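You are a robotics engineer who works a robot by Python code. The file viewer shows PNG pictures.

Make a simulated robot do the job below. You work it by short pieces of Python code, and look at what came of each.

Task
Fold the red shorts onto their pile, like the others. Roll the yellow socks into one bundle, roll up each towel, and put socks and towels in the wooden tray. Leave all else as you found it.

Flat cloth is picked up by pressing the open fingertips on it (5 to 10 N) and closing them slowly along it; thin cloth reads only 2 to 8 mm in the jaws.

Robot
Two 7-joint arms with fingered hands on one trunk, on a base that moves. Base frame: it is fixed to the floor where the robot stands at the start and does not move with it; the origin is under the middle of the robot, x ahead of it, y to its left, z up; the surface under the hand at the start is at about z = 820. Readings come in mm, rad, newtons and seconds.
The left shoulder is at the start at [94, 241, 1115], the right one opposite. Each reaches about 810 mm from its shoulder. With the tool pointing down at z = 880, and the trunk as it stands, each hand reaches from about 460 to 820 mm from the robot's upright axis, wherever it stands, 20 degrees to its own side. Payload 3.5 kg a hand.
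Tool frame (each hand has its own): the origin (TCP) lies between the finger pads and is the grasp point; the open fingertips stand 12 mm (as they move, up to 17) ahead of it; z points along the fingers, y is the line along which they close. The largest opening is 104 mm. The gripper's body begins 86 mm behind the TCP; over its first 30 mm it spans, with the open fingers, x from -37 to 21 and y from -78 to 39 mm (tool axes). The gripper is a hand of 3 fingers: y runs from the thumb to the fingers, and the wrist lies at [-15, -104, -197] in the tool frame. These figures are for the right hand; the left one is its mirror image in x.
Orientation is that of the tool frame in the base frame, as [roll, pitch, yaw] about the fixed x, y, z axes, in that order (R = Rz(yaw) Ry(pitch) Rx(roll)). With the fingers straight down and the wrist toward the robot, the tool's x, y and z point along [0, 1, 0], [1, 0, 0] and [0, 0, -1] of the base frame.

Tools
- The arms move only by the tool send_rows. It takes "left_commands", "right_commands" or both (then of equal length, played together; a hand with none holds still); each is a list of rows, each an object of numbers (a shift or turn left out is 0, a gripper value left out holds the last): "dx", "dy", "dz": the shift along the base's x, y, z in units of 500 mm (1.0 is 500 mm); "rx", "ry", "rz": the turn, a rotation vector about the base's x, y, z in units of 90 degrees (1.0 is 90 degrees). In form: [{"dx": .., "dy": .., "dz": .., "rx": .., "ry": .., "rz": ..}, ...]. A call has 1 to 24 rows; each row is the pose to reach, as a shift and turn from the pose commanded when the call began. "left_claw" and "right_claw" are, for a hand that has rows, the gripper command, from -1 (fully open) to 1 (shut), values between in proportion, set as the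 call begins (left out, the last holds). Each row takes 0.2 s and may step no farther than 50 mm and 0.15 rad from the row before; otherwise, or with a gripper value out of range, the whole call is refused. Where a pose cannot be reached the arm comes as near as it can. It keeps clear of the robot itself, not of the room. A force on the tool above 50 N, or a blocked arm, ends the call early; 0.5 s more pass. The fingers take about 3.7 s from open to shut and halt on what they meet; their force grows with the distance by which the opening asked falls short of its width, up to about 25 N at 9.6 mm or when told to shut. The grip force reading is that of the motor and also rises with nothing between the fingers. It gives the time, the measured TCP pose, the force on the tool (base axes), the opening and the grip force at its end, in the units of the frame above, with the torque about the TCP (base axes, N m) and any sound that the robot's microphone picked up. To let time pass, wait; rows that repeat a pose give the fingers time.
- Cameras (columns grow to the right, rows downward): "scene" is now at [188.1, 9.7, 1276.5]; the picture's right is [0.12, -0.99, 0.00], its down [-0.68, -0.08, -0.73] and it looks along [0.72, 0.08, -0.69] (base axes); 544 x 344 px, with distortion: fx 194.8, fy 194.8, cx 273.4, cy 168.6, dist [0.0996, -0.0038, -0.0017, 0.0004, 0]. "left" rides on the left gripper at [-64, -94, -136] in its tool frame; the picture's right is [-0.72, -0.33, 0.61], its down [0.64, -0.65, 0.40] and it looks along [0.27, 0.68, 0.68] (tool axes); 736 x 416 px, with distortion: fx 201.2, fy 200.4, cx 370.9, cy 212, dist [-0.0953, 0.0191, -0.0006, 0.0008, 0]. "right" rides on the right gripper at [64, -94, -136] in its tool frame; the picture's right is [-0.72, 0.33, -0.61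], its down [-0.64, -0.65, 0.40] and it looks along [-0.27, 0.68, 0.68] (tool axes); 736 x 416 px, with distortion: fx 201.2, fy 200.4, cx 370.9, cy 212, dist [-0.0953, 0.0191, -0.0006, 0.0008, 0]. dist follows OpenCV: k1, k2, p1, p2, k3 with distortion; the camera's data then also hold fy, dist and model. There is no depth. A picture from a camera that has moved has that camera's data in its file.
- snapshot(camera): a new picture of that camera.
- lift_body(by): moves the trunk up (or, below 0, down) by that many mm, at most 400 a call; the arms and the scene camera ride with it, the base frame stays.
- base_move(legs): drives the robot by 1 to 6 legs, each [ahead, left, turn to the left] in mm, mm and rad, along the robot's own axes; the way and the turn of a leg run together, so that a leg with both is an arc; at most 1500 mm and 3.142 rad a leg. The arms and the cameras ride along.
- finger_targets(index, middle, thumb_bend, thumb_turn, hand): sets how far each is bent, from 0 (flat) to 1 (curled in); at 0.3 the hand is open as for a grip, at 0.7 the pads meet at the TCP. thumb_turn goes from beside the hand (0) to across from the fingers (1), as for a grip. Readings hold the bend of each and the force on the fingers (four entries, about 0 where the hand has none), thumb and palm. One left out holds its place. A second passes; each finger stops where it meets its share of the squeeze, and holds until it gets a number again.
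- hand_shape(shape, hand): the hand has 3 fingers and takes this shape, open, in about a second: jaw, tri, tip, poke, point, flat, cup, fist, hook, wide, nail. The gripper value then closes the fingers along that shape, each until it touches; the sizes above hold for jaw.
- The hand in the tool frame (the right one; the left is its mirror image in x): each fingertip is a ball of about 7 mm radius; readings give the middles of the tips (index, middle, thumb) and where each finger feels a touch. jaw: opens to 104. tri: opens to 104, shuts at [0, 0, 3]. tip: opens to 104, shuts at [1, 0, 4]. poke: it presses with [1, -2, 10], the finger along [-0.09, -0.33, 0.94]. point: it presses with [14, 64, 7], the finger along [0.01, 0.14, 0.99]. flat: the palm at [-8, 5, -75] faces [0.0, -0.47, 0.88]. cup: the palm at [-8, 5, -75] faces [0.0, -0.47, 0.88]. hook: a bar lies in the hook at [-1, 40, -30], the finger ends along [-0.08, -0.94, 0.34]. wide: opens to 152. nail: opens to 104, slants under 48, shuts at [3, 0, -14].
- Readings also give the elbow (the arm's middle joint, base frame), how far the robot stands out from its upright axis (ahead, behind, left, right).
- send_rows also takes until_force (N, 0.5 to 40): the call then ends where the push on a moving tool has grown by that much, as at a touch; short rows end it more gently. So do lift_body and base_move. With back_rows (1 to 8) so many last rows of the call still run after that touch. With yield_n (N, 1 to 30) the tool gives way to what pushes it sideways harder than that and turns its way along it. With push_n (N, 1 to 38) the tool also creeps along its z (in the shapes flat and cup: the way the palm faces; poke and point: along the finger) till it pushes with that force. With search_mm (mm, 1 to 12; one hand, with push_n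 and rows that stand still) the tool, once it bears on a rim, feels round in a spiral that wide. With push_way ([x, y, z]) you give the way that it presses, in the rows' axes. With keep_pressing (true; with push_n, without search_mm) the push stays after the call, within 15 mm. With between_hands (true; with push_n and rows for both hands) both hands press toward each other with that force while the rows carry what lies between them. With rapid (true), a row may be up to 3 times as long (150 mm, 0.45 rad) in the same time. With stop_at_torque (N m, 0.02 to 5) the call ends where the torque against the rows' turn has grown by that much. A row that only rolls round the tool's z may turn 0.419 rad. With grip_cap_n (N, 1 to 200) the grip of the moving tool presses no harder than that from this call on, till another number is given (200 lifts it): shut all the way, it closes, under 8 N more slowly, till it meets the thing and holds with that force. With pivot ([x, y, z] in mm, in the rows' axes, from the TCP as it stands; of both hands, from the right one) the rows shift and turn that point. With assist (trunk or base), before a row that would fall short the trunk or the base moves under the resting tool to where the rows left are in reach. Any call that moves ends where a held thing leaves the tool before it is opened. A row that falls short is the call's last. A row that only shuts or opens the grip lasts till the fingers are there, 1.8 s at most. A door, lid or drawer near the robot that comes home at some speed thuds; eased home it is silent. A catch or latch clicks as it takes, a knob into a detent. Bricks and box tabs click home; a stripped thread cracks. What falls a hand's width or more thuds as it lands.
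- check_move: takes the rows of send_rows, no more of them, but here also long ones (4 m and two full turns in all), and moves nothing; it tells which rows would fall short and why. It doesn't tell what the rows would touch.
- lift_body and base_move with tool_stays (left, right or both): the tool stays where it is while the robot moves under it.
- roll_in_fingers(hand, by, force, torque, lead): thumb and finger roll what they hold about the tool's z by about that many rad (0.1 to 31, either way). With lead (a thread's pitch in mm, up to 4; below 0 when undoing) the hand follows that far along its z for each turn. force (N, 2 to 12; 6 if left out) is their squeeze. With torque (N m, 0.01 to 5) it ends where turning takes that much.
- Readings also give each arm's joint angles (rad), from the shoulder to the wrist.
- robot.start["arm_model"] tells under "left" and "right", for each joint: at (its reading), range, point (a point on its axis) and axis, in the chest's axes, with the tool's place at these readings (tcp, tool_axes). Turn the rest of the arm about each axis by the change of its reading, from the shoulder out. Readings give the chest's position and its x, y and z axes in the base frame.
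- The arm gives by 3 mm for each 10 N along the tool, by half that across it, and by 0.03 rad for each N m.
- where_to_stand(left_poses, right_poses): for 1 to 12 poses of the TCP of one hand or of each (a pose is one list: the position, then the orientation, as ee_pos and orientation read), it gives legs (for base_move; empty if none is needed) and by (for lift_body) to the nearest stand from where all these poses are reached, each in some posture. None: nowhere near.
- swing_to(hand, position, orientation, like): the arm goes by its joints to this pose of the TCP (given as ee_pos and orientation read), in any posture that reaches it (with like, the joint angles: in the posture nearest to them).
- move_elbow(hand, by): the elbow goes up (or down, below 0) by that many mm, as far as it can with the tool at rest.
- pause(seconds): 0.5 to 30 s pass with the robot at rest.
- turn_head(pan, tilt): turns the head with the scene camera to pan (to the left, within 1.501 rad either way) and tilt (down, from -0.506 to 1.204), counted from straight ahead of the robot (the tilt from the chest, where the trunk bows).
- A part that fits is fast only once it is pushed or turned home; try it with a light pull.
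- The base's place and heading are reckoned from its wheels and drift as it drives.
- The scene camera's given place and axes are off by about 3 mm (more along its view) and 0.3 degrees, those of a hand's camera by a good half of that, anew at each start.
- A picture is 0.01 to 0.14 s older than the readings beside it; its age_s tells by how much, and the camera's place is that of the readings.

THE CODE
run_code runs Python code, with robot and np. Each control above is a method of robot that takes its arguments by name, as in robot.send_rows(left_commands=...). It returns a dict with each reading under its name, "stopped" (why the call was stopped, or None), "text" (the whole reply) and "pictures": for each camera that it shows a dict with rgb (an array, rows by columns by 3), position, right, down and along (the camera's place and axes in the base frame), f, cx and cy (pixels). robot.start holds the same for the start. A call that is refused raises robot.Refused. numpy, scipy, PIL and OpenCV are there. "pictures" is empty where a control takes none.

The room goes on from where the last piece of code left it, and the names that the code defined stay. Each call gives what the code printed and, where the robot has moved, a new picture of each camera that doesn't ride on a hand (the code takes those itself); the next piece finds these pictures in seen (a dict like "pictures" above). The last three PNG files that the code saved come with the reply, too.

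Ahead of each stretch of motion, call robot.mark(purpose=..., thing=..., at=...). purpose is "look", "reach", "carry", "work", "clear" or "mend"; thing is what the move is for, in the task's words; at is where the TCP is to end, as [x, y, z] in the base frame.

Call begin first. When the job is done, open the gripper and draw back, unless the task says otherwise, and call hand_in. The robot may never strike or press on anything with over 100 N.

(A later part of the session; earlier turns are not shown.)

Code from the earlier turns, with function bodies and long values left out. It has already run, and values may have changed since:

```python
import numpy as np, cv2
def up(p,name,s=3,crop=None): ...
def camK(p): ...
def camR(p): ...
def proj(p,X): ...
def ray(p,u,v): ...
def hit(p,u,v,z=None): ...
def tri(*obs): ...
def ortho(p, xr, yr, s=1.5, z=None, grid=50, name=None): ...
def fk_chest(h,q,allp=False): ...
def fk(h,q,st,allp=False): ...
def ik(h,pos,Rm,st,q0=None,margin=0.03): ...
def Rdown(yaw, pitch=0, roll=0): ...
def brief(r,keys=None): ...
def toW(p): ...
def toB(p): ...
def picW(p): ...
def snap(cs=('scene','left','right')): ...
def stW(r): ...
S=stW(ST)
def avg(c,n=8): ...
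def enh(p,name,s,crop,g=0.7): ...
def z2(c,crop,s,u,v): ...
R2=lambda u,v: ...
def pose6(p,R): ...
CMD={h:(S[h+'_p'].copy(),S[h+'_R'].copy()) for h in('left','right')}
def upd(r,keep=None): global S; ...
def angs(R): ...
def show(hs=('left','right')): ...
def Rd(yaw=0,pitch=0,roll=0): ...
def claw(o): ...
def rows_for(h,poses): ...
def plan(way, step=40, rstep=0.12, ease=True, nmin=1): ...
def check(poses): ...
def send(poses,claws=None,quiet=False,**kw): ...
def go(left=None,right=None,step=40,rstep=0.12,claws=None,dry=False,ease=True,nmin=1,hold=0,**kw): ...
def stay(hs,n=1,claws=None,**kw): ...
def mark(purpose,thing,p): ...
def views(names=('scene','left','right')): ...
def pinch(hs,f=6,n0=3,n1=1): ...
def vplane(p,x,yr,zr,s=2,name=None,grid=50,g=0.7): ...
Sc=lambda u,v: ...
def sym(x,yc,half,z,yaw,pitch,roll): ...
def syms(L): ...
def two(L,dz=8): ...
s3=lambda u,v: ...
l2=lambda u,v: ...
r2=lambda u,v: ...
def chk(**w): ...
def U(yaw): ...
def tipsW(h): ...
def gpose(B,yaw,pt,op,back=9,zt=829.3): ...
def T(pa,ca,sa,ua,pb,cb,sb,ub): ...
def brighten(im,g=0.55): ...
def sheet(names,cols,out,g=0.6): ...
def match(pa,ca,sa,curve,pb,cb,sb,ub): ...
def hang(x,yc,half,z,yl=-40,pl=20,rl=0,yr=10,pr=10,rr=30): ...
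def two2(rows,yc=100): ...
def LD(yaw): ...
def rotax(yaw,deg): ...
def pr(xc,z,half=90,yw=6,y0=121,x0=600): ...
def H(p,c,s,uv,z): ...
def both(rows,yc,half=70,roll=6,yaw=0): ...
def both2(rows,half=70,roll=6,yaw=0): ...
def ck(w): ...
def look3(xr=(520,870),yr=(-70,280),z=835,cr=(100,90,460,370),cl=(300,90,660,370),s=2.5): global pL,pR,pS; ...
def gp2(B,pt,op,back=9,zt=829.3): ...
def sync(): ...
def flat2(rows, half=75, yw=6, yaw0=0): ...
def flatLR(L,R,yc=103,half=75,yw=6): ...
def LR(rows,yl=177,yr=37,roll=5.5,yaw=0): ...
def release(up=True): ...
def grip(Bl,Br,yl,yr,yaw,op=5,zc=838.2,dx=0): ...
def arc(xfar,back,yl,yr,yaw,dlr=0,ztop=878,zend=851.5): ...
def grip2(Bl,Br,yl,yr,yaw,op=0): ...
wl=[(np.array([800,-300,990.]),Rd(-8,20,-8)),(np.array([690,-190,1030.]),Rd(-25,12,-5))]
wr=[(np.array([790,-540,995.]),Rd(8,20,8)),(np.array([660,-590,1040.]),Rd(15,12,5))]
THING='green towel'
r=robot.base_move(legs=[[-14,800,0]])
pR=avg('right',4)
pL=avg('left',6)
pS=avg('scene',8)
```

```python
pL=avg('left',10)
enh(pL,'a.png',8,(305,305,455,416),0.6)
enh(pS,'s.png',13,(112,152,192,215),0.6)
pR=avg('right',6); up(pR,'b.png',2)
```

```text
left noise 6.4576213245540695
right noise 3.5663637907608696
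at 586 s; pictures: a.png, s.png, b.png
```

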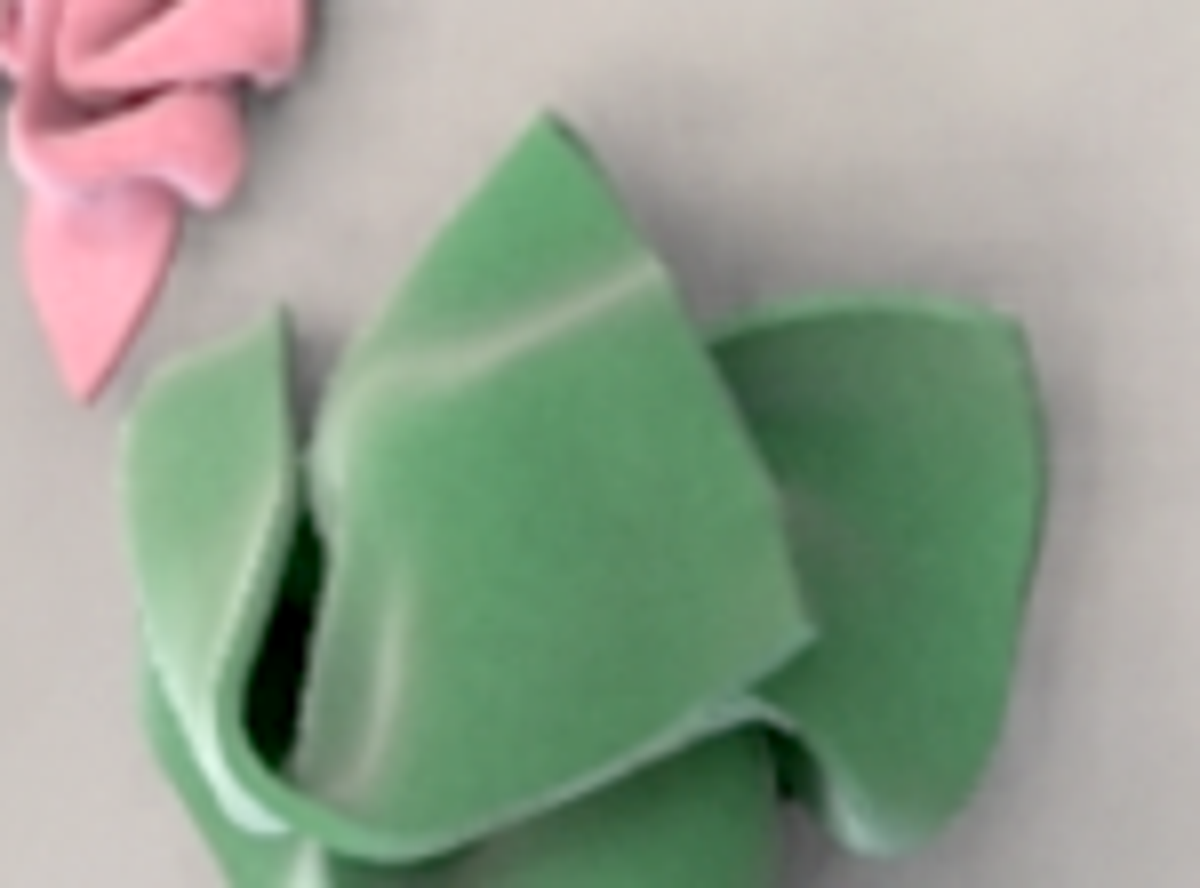

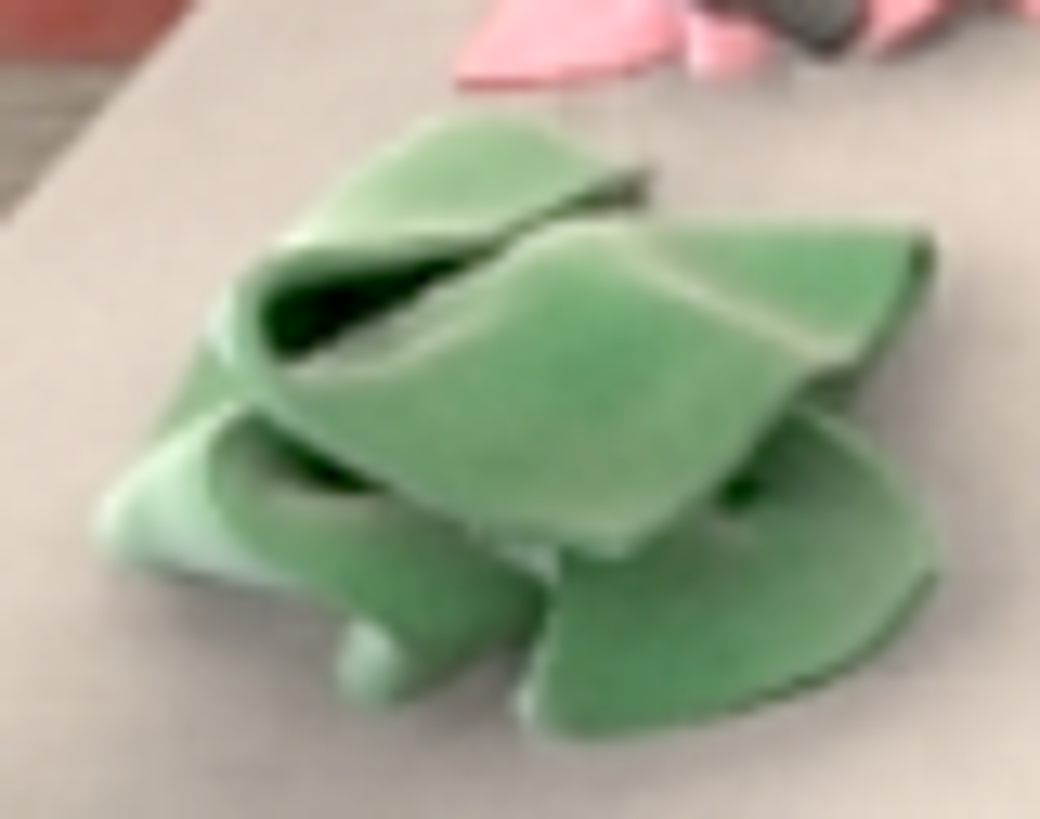

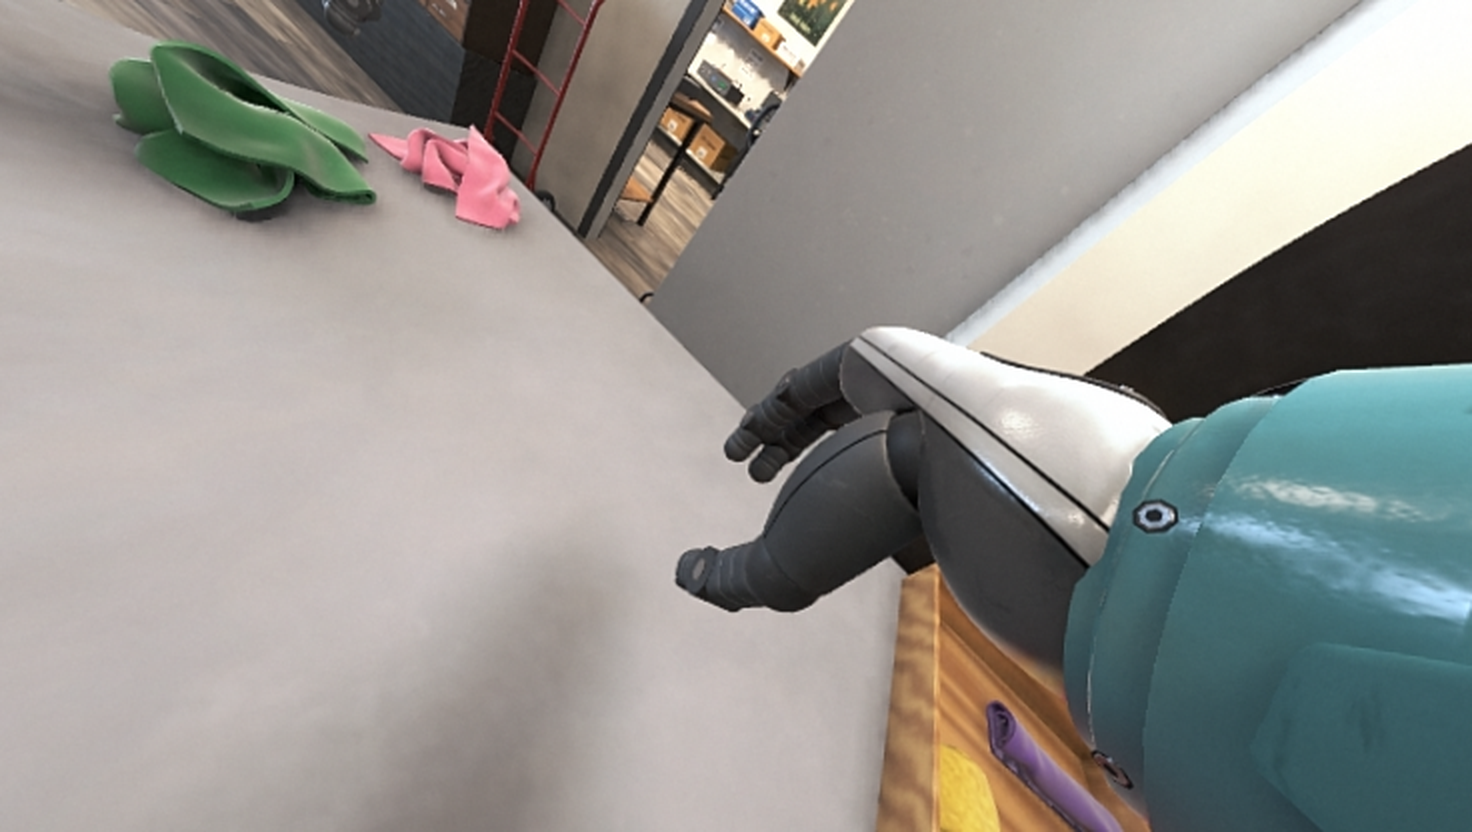

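```python
cl=(305,305); cs=(112,152)
print('A',T(pL,cl,8,(1020,320),pS,cs,13,(936,560)),T(pL,cl,8,(1020,320),pR,(0,0),2,(226,211)))
print('C',T(pL,cl,8,(814,635),pS,cs,13,(625,552)),T(pL,cl,8,(814,635),pR,(0,0),2,(183,131)))
print('B',T(pL,cl,8,(545,112),pS,cs,13,(925,235)),T(pL,cl,8,(545,112),pR,(0,0),2,(372,195)))
print('D',T(pL,cl,8,(280,305),pS,cs,13,(648,175)))
print('E',T(pL,cl,8,(885,855),pS,cs,13,(540,725)),T(pL,cl,8,(885,855),pR,(0,0),2,(137,152)))
enh(pR,'b.png',8,(45,15,200,120),0.55)
ortho(pL,(600,820),(620,820),4.5,z=838,grid=20,name='a.png')
```

```text
A (array([666.1, 655.7, 851.6]), [0.9, 0.9]) (array([659.2, 656.9, 843.9]), [8.8, 8.8])
C (array([657.9, 712.1, 863.3]), [1.5, 1.5]) (array([656. , 711.5, 867.9]), [0.9, 0.9])
B (array([784. , 703.9, 836.9]), [0.5, 0.5]) (array([779.3, 702.2, 840.7]), [1.7, 1.7])
D (array([830.7, 799. , 813.9]), [1.4, 1.4])
E (array([645.3, 740.3, 820.9]), [1.9, 1.9]) (array([642.1, 740.2, 824.6]), [0.8, 0.8])
at 586 s; pictures: b.png, a.png
```

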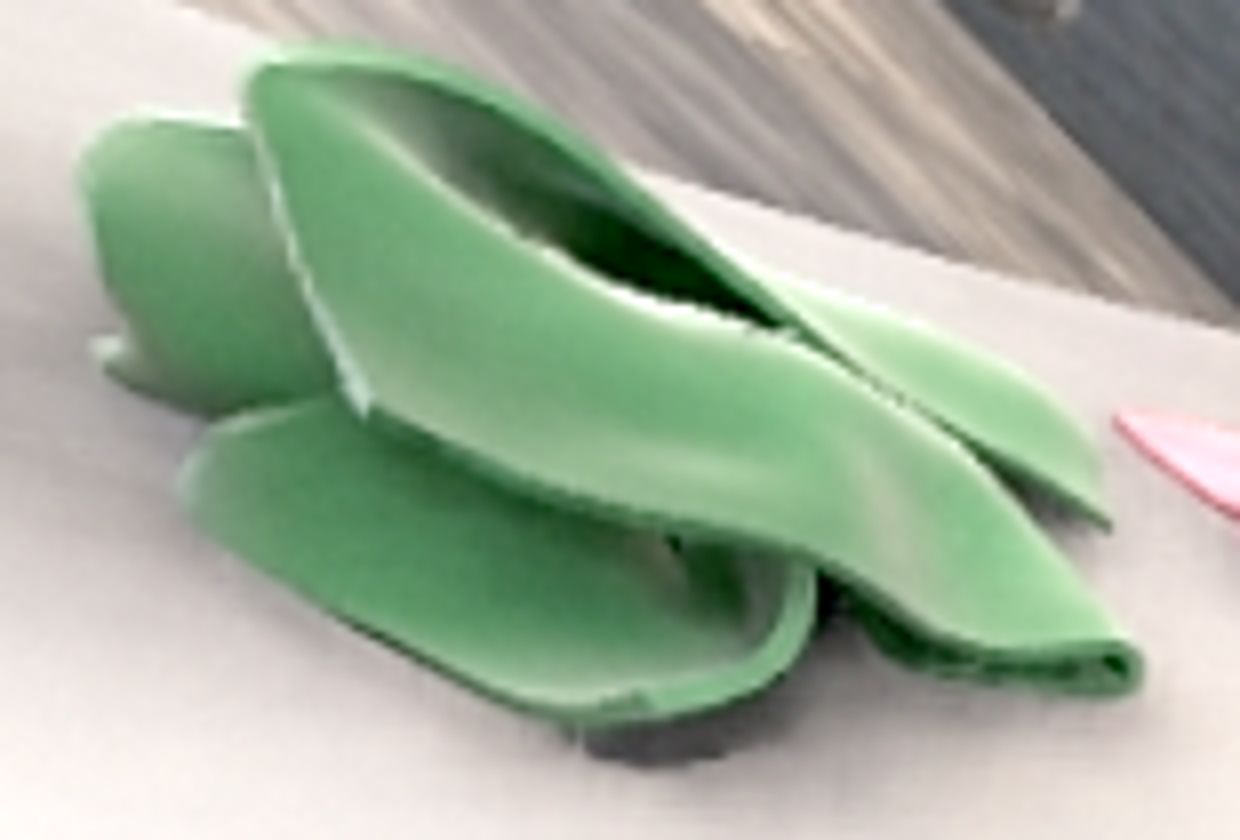

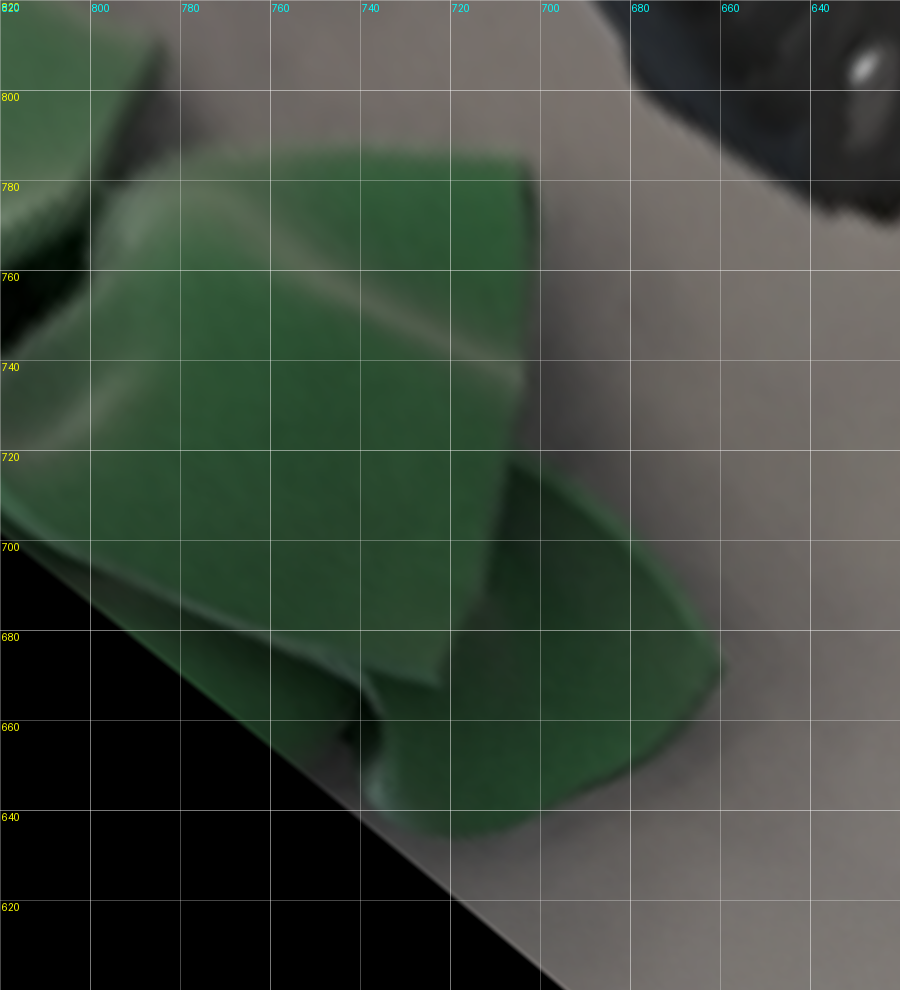

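```python
sync()
wl=[(np.array([668,630,950.]),Rd(35,10,0)),(np.array([668,655,885.]),Rd(80,9,0))]
print(ck(dict(left=wl+[(np.array([668,658,834.]),None)])))
mark('reach',THING,[668,658,835])
go(left=wl,step=30,rstep=0.14,claws={'left':38})
pL=avg('left',6); pS=avg('scene',6)
enh(pL,'a.png',4,(270,130,560,400),0.6); enh(pS,'s.png',9,(112,132,222,225),0.6)
print(tipsW('left').round())
```

```text
every row is in reach
t 589.6 stopped None base [1.3235e+02 3.8927e+02 2.0000e-02] chest [ 201.  394. 1126.] {}
  left [667.9 653.2 885.6] ypr [80.  9.  0.] F [ 0.1 -0.1  0.7] open 38.7 grip 0.1 ff [0.0, 0.1, 0.0, 0.0, 0.0, 0.1]
  >> left joints allow a turn about the tool's z of: [5.061, -0.698]
left noise 4.323291178929765
scene noise 2.4443559764021887
[[678. 678. 886.]
 [662. 682. 887.]
 [664. 627. 878.]]
at 590 s; pictures: scene, a.png, s.png
```

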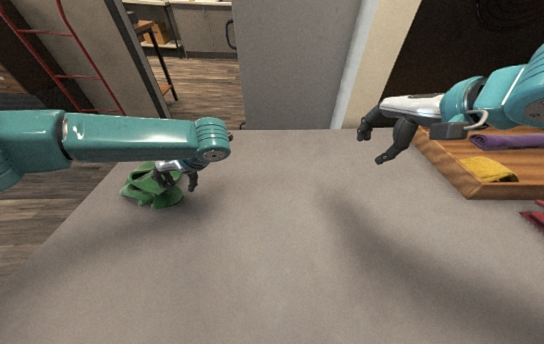

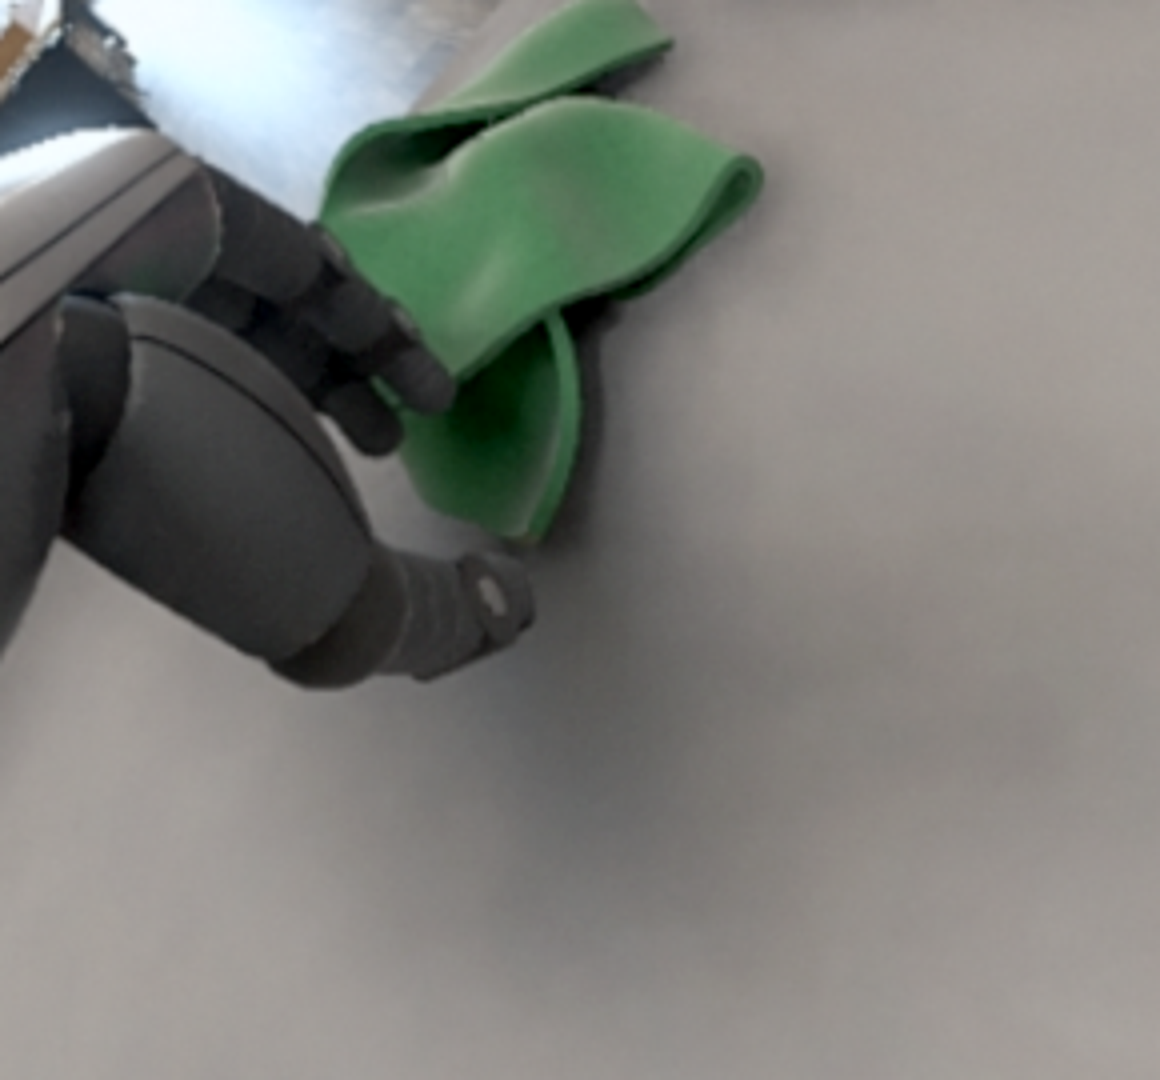

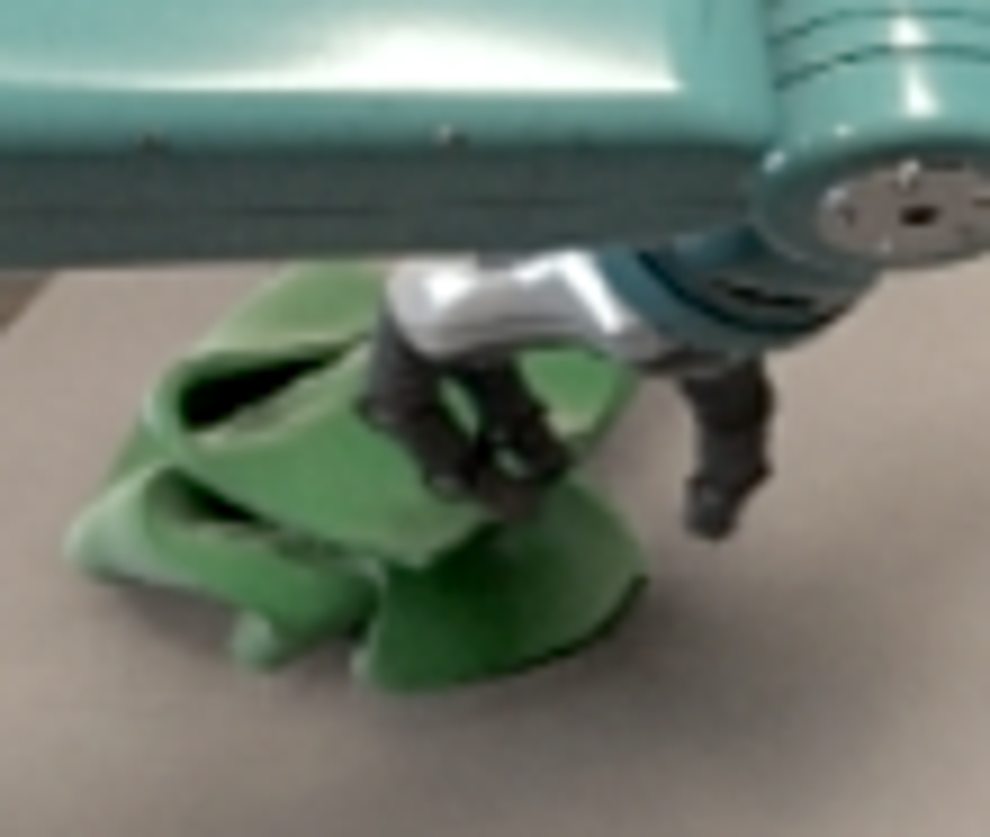

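```python
X,e=T(pL,(270,130),4,(535,543),pS,(112,132),9,(647,574)); print(X,e)
sync()
tx=X[0]+2; ty=X[1]+2
go(left=[(np.array([tx,ty,852.]),Rd(80,7,0))],step=14,quiet=True)
go(left=[(np.array([tx,ty,832.]),Rd(80,5,0))],step=5,ease=False,until_force=3)
print(tipsW('left').round())
pL=avg('left',4); pS=avg('scene',6)
enh(pL,'a.png',4,(270,130,560,400),0.6); enh(pS,'s.png',9,(112,132,222,225),0.6)
```

```text
[668.3 655.7 846.4] [1.2, 1.2]
t 592.5 stopped stopped in row 5 (left hand): the force on the tool changed by as much as was asked; the commanded pose now lies on the row's line, as far along as the tool got base [1.3245e+02 3.8929e+02 2.0000e-02] chest [ 201.  393. 1125.] {}
  left [670.4 657.3 834. ] ypr [80.  5. -0.] F [ 0.2 -1.1  2.3] open 37.8 grip 0.1 ff [0.0, 0.1, 0.1, 0.0, 2.0, 0.0]
  >> left joints allow a turn about the tool's z of: [1.92, -0.698]
  >> stopped in row 5 (left hand): the force on the tool changed by as much as was asked; the commanded pose now lies on the row's line, as far along as the tool got
[[681. 682. 832.]
 [664. 686. 833.]
 [666. 630. 828.]]
left noise 11.414700477285395
scene noise 2.4450275022799817
at 593 s; pictures: scene, a.png, s.png
```

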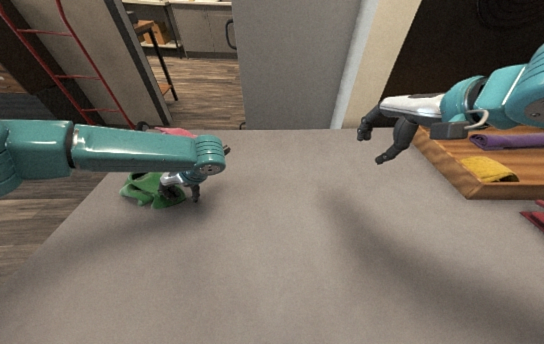

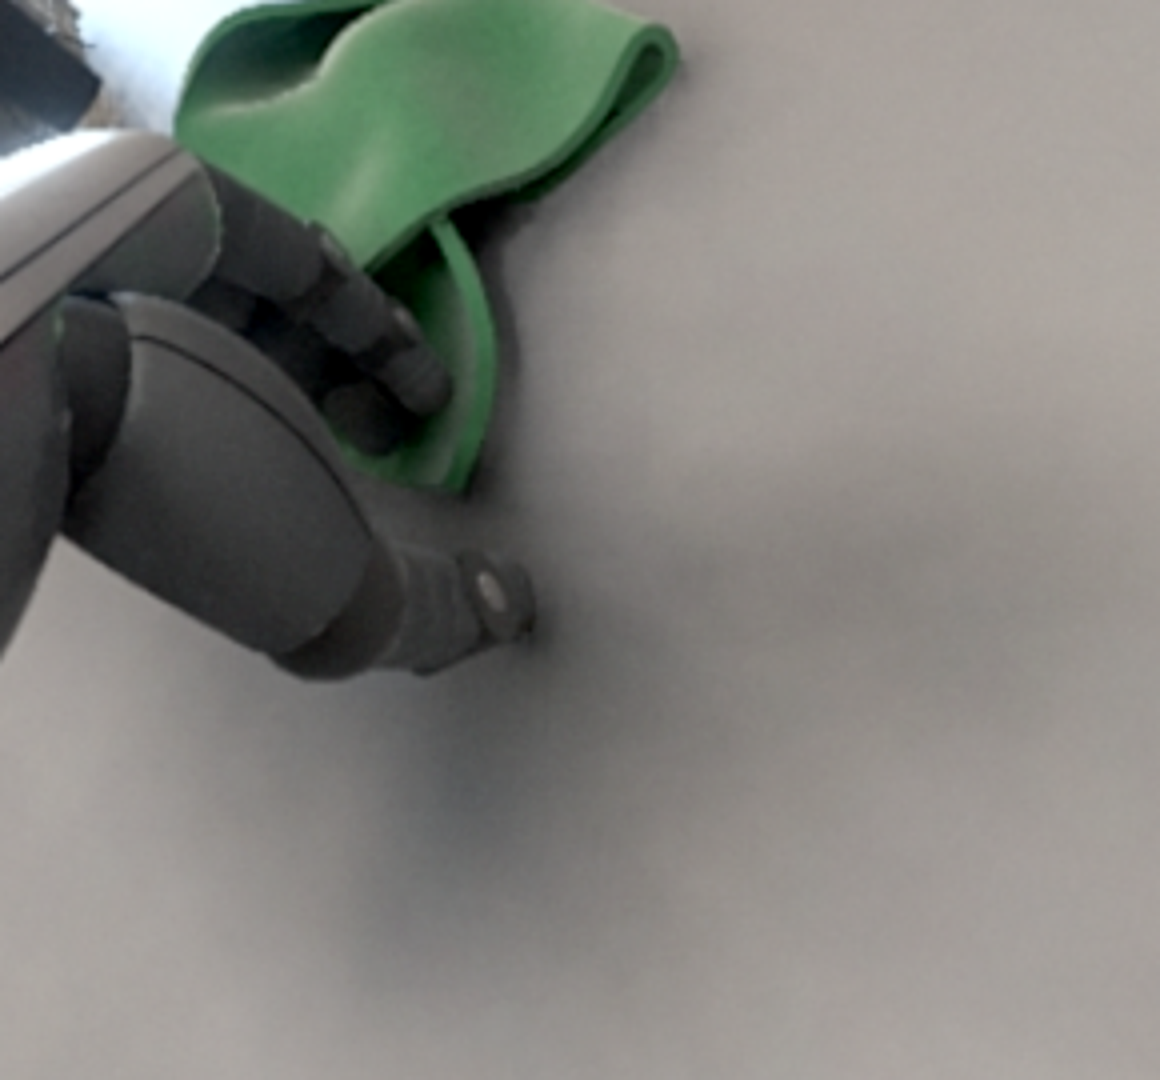

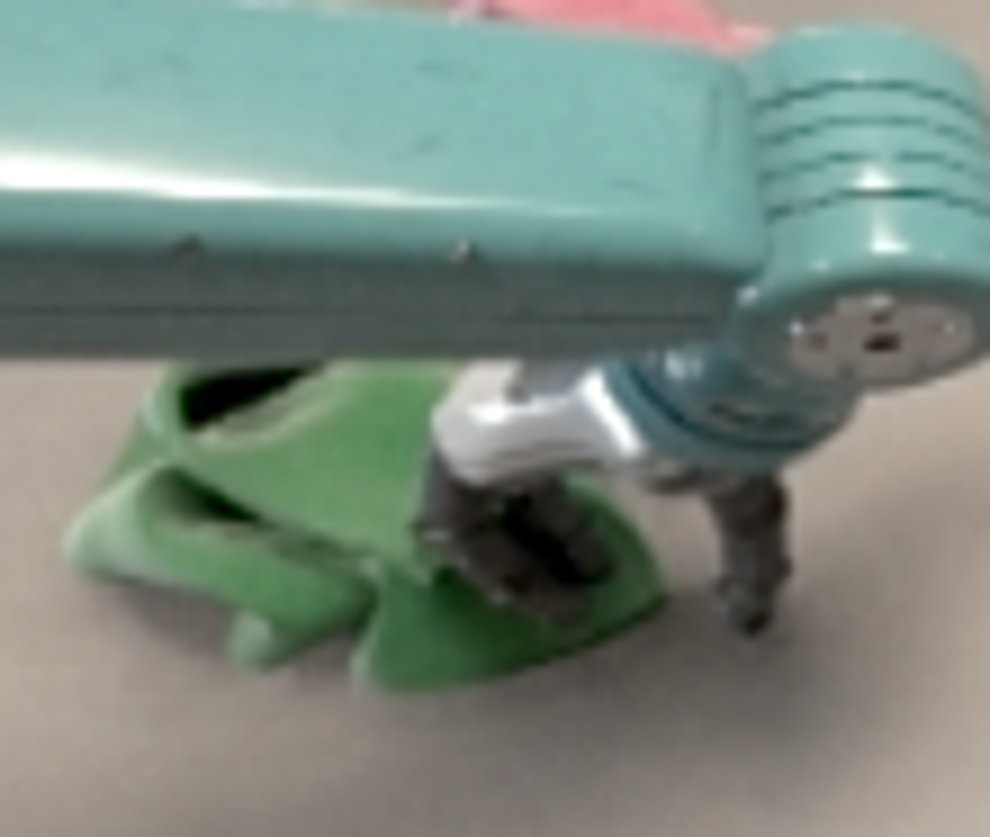

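```python
sync()
p0,R0=CMD['left']
go(left=[(p0+[2,15,1.0],Rd(80,10,0))],nmin=6,ease=False,hold=2,claws={'left':0})
pL=avg('left',4); pS=avg('scene',6)
enh(pL,'a.png',4,(270,130,560,400),0.6); enh(pS,'s.png',9,(112,132,222,225),0.6)
```

```text
t 594.7 stopped None base [1.3245e+02 3.8929e+02 2.0000e-02] chest [ 201.  394. 1125.] {}
  left [672.  673.1 835.1] ypr [80. 10.  0.] F [-0.1 -0.4  0.3] open 0.0 grip 24.7 ff [0.0, 0.1, 0.0, 0.1, 0.0, 0.1]
  >> left joints allow a turn about the tool's z of: [1.92, -0.698]
left noise 6.5547212496516165
scene noise 2.441639591883265
at 595 s; pictures: scene, a.png, s.png
```

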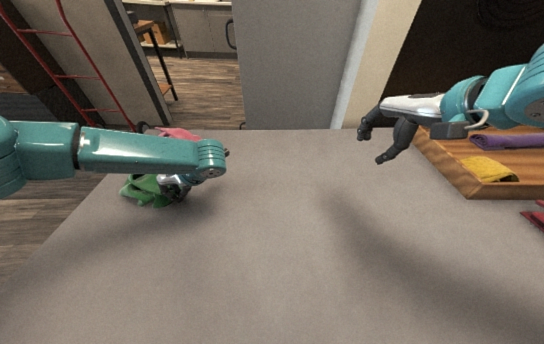

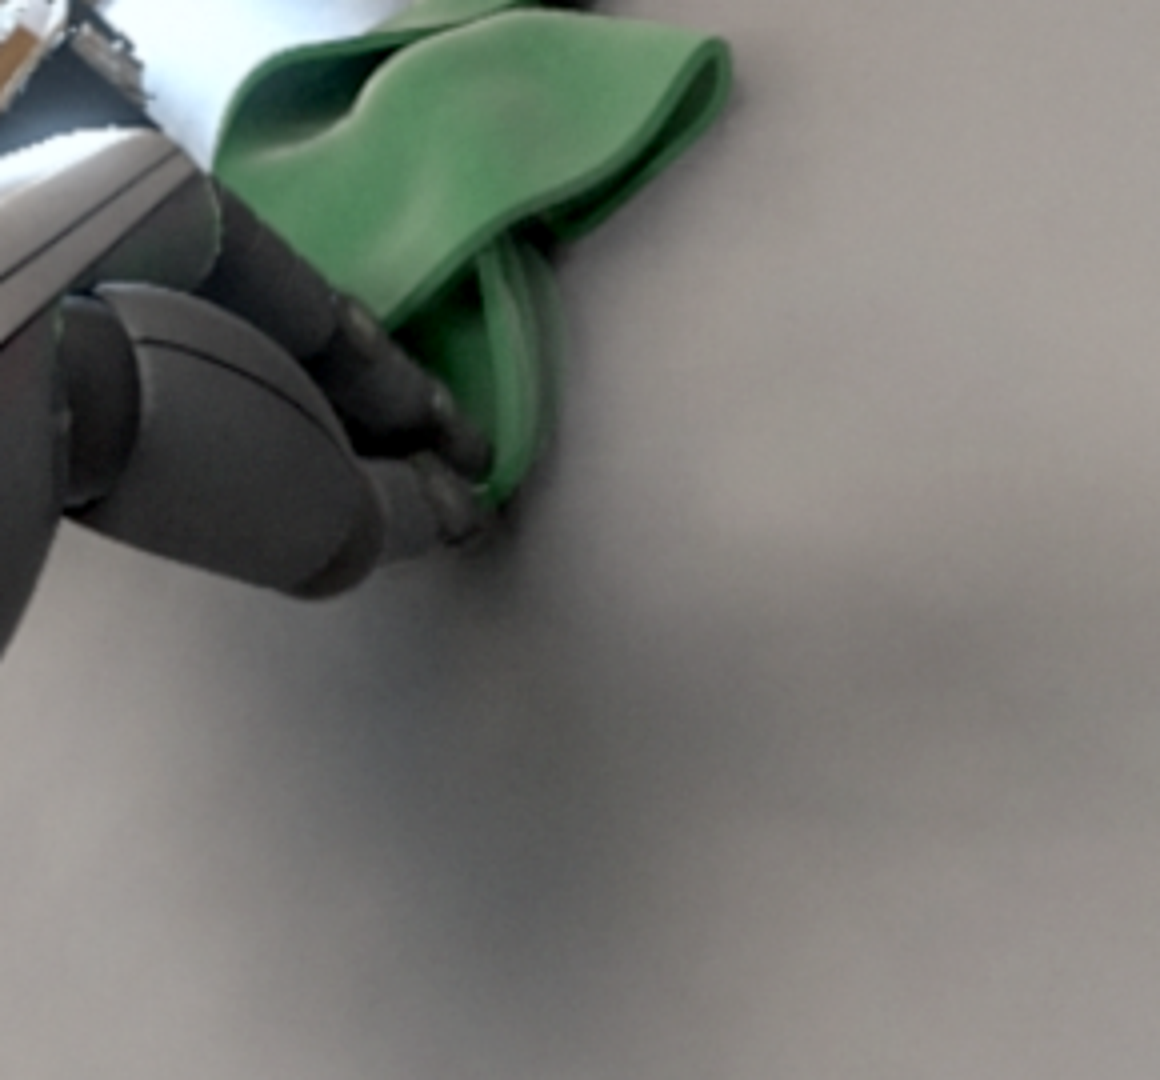

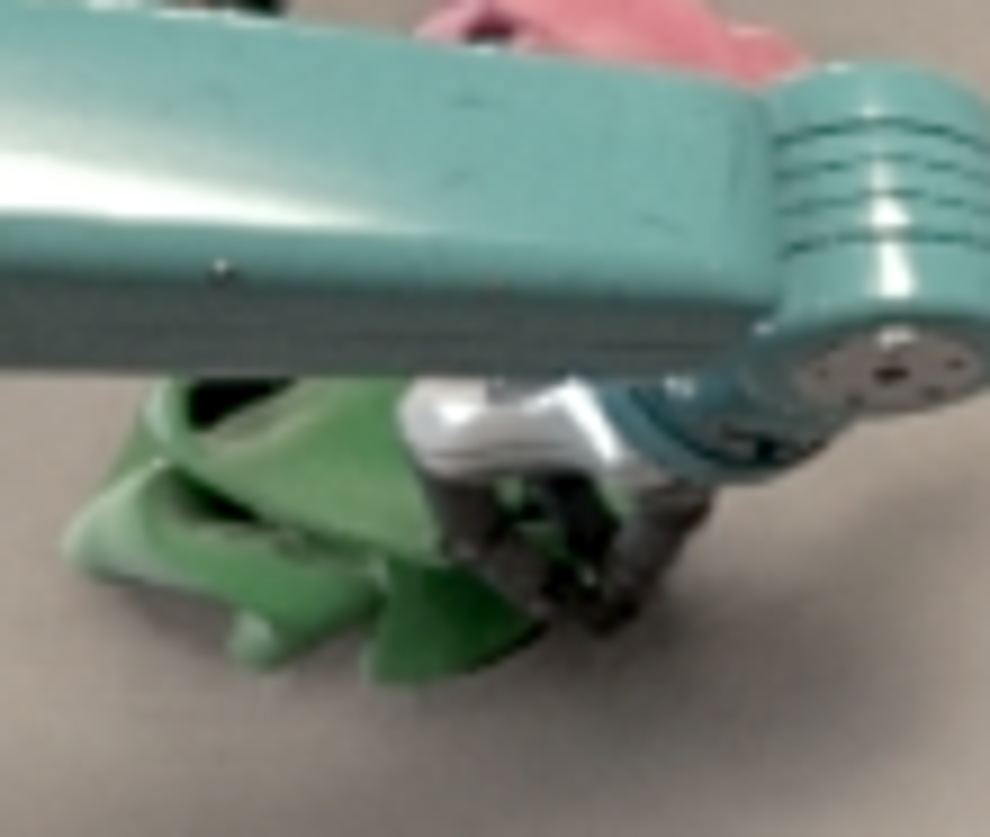

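```python
sync()
mark('work',THING,[635,550,1300])
go(left=[(np.array([668,655,875.]),Rd(76,14,0)),(np.array([655,610,990.]),Rd(45,22,0))],step=25)
pL=avg('left',4); pS=avg('scene',6)
up(pL,'a.png',2); enh(pS,'s.png',6,(100,90,260,225),0.6)
```

```text
t 597.8 stopped None base [1.3245e+02 3.8929e+02 2.0000e-02] chest [ 201.  394. 1126.] {}
  left [655.8 610.8 990.1] ypr [45. 22.  0.] F [-0.2 -0.4 -0.8] open 0.0 grip 25.3 ff [0.0, 0.0, 0.0, 0.0, 0.0, 0.1]
  >> left joints allow a turn about the tool's z of: [4.887, -0.873]
left noise 4.634071035395763
scene noise 2.4457399965800275
at 598 s; pictures: scene, a.png, s.png
```

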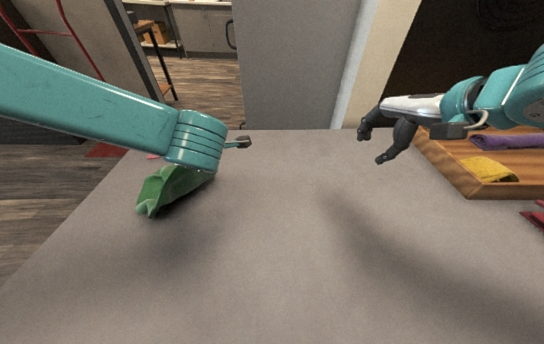

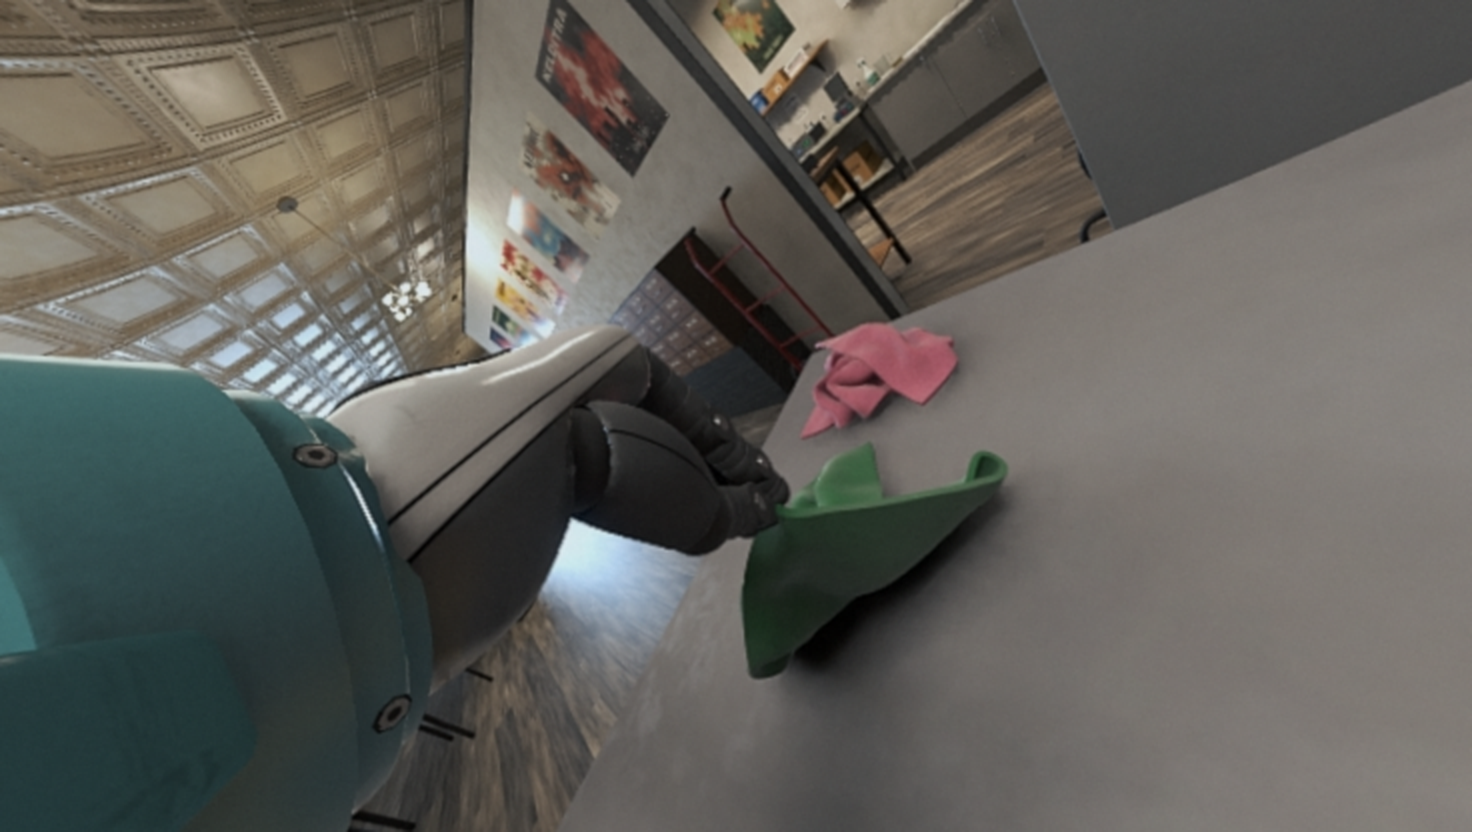

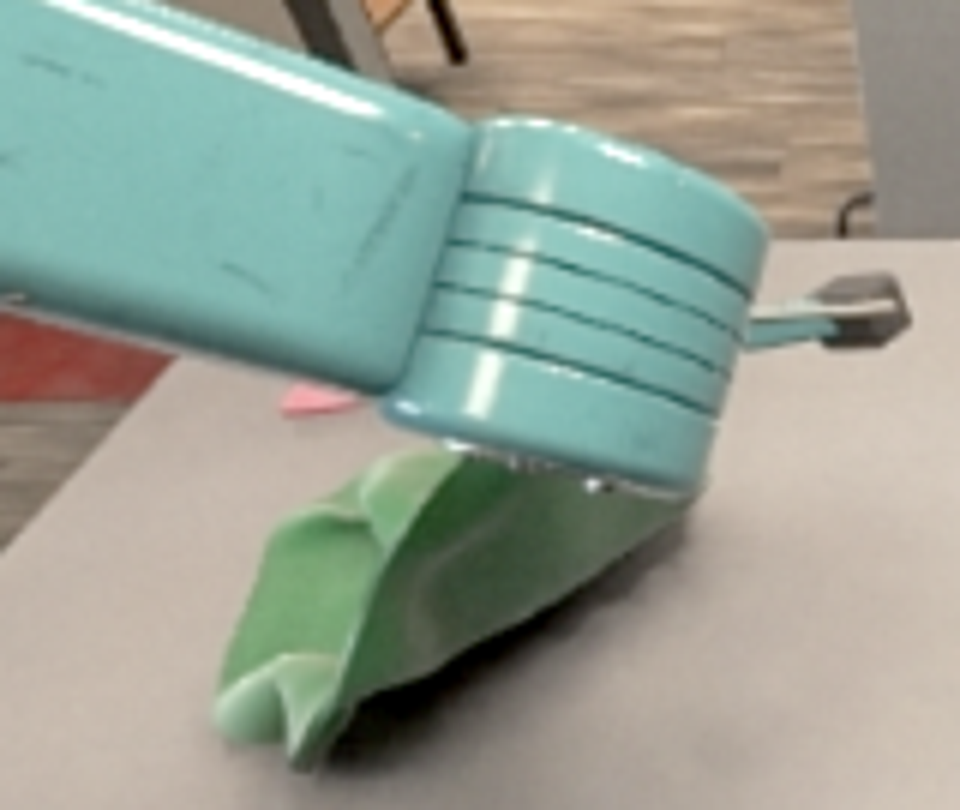

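```python
sync()
wl=[(np.array([645,570,1140.]),Rd(10,32,0)),(np.array([640,520,1285.]),Rd(-35,45,0))]
wr=[(np.array([625,210,1090.]),Rd(25,25,15)),(np.array([610,250,1120.]),Rd(35,35,25))]
print(ck(dict(left=wl,right=wr)))
go(left=wl,right=wr,step=35,hold=2)
pL=avg('left',3); pS=avg('scene',3); pR=avg('right',3)
up(pL,'a.png',1.5); enh(pS,'s.png',3.5,(60,0,360,260),0.6); up(pR,'b.png',2)
```

```text
every row is in reach
t 601.4 stopped None base [1.3245e+02 3.8929e+02 2.0000e-02] chest [ 201.  394. 1126.] {}
  left [ 639.8  519.8 1285.3] ypr [-35.  45.  -0.] F [ 0.1 -1.5 -3. ] open 0.0 grip 25.4 ff [0.0, 0.1, 0.0, 0.1, 0.1, 0.0]
  right [ 610.1  249.8 1120.1] ypr [35. 35. 25.] F [ 1.5 -1.3  0.3] open 46.2 grip 0.1 ff [0.0, 0.0, 0.0, 0.0, 0.0, 0.1]
  >> left joints allow a turn about the tool's z of: [0.175, -2.967]
  >> right joints allow a turn about the tool's z of: [3.316, -3.316]
left noise 3.2314703525641026
scene noise 2.8761328659370724
right noise 8.854214569397993
at 603 s; pictures: scene, a.png, s.png, b.png
```

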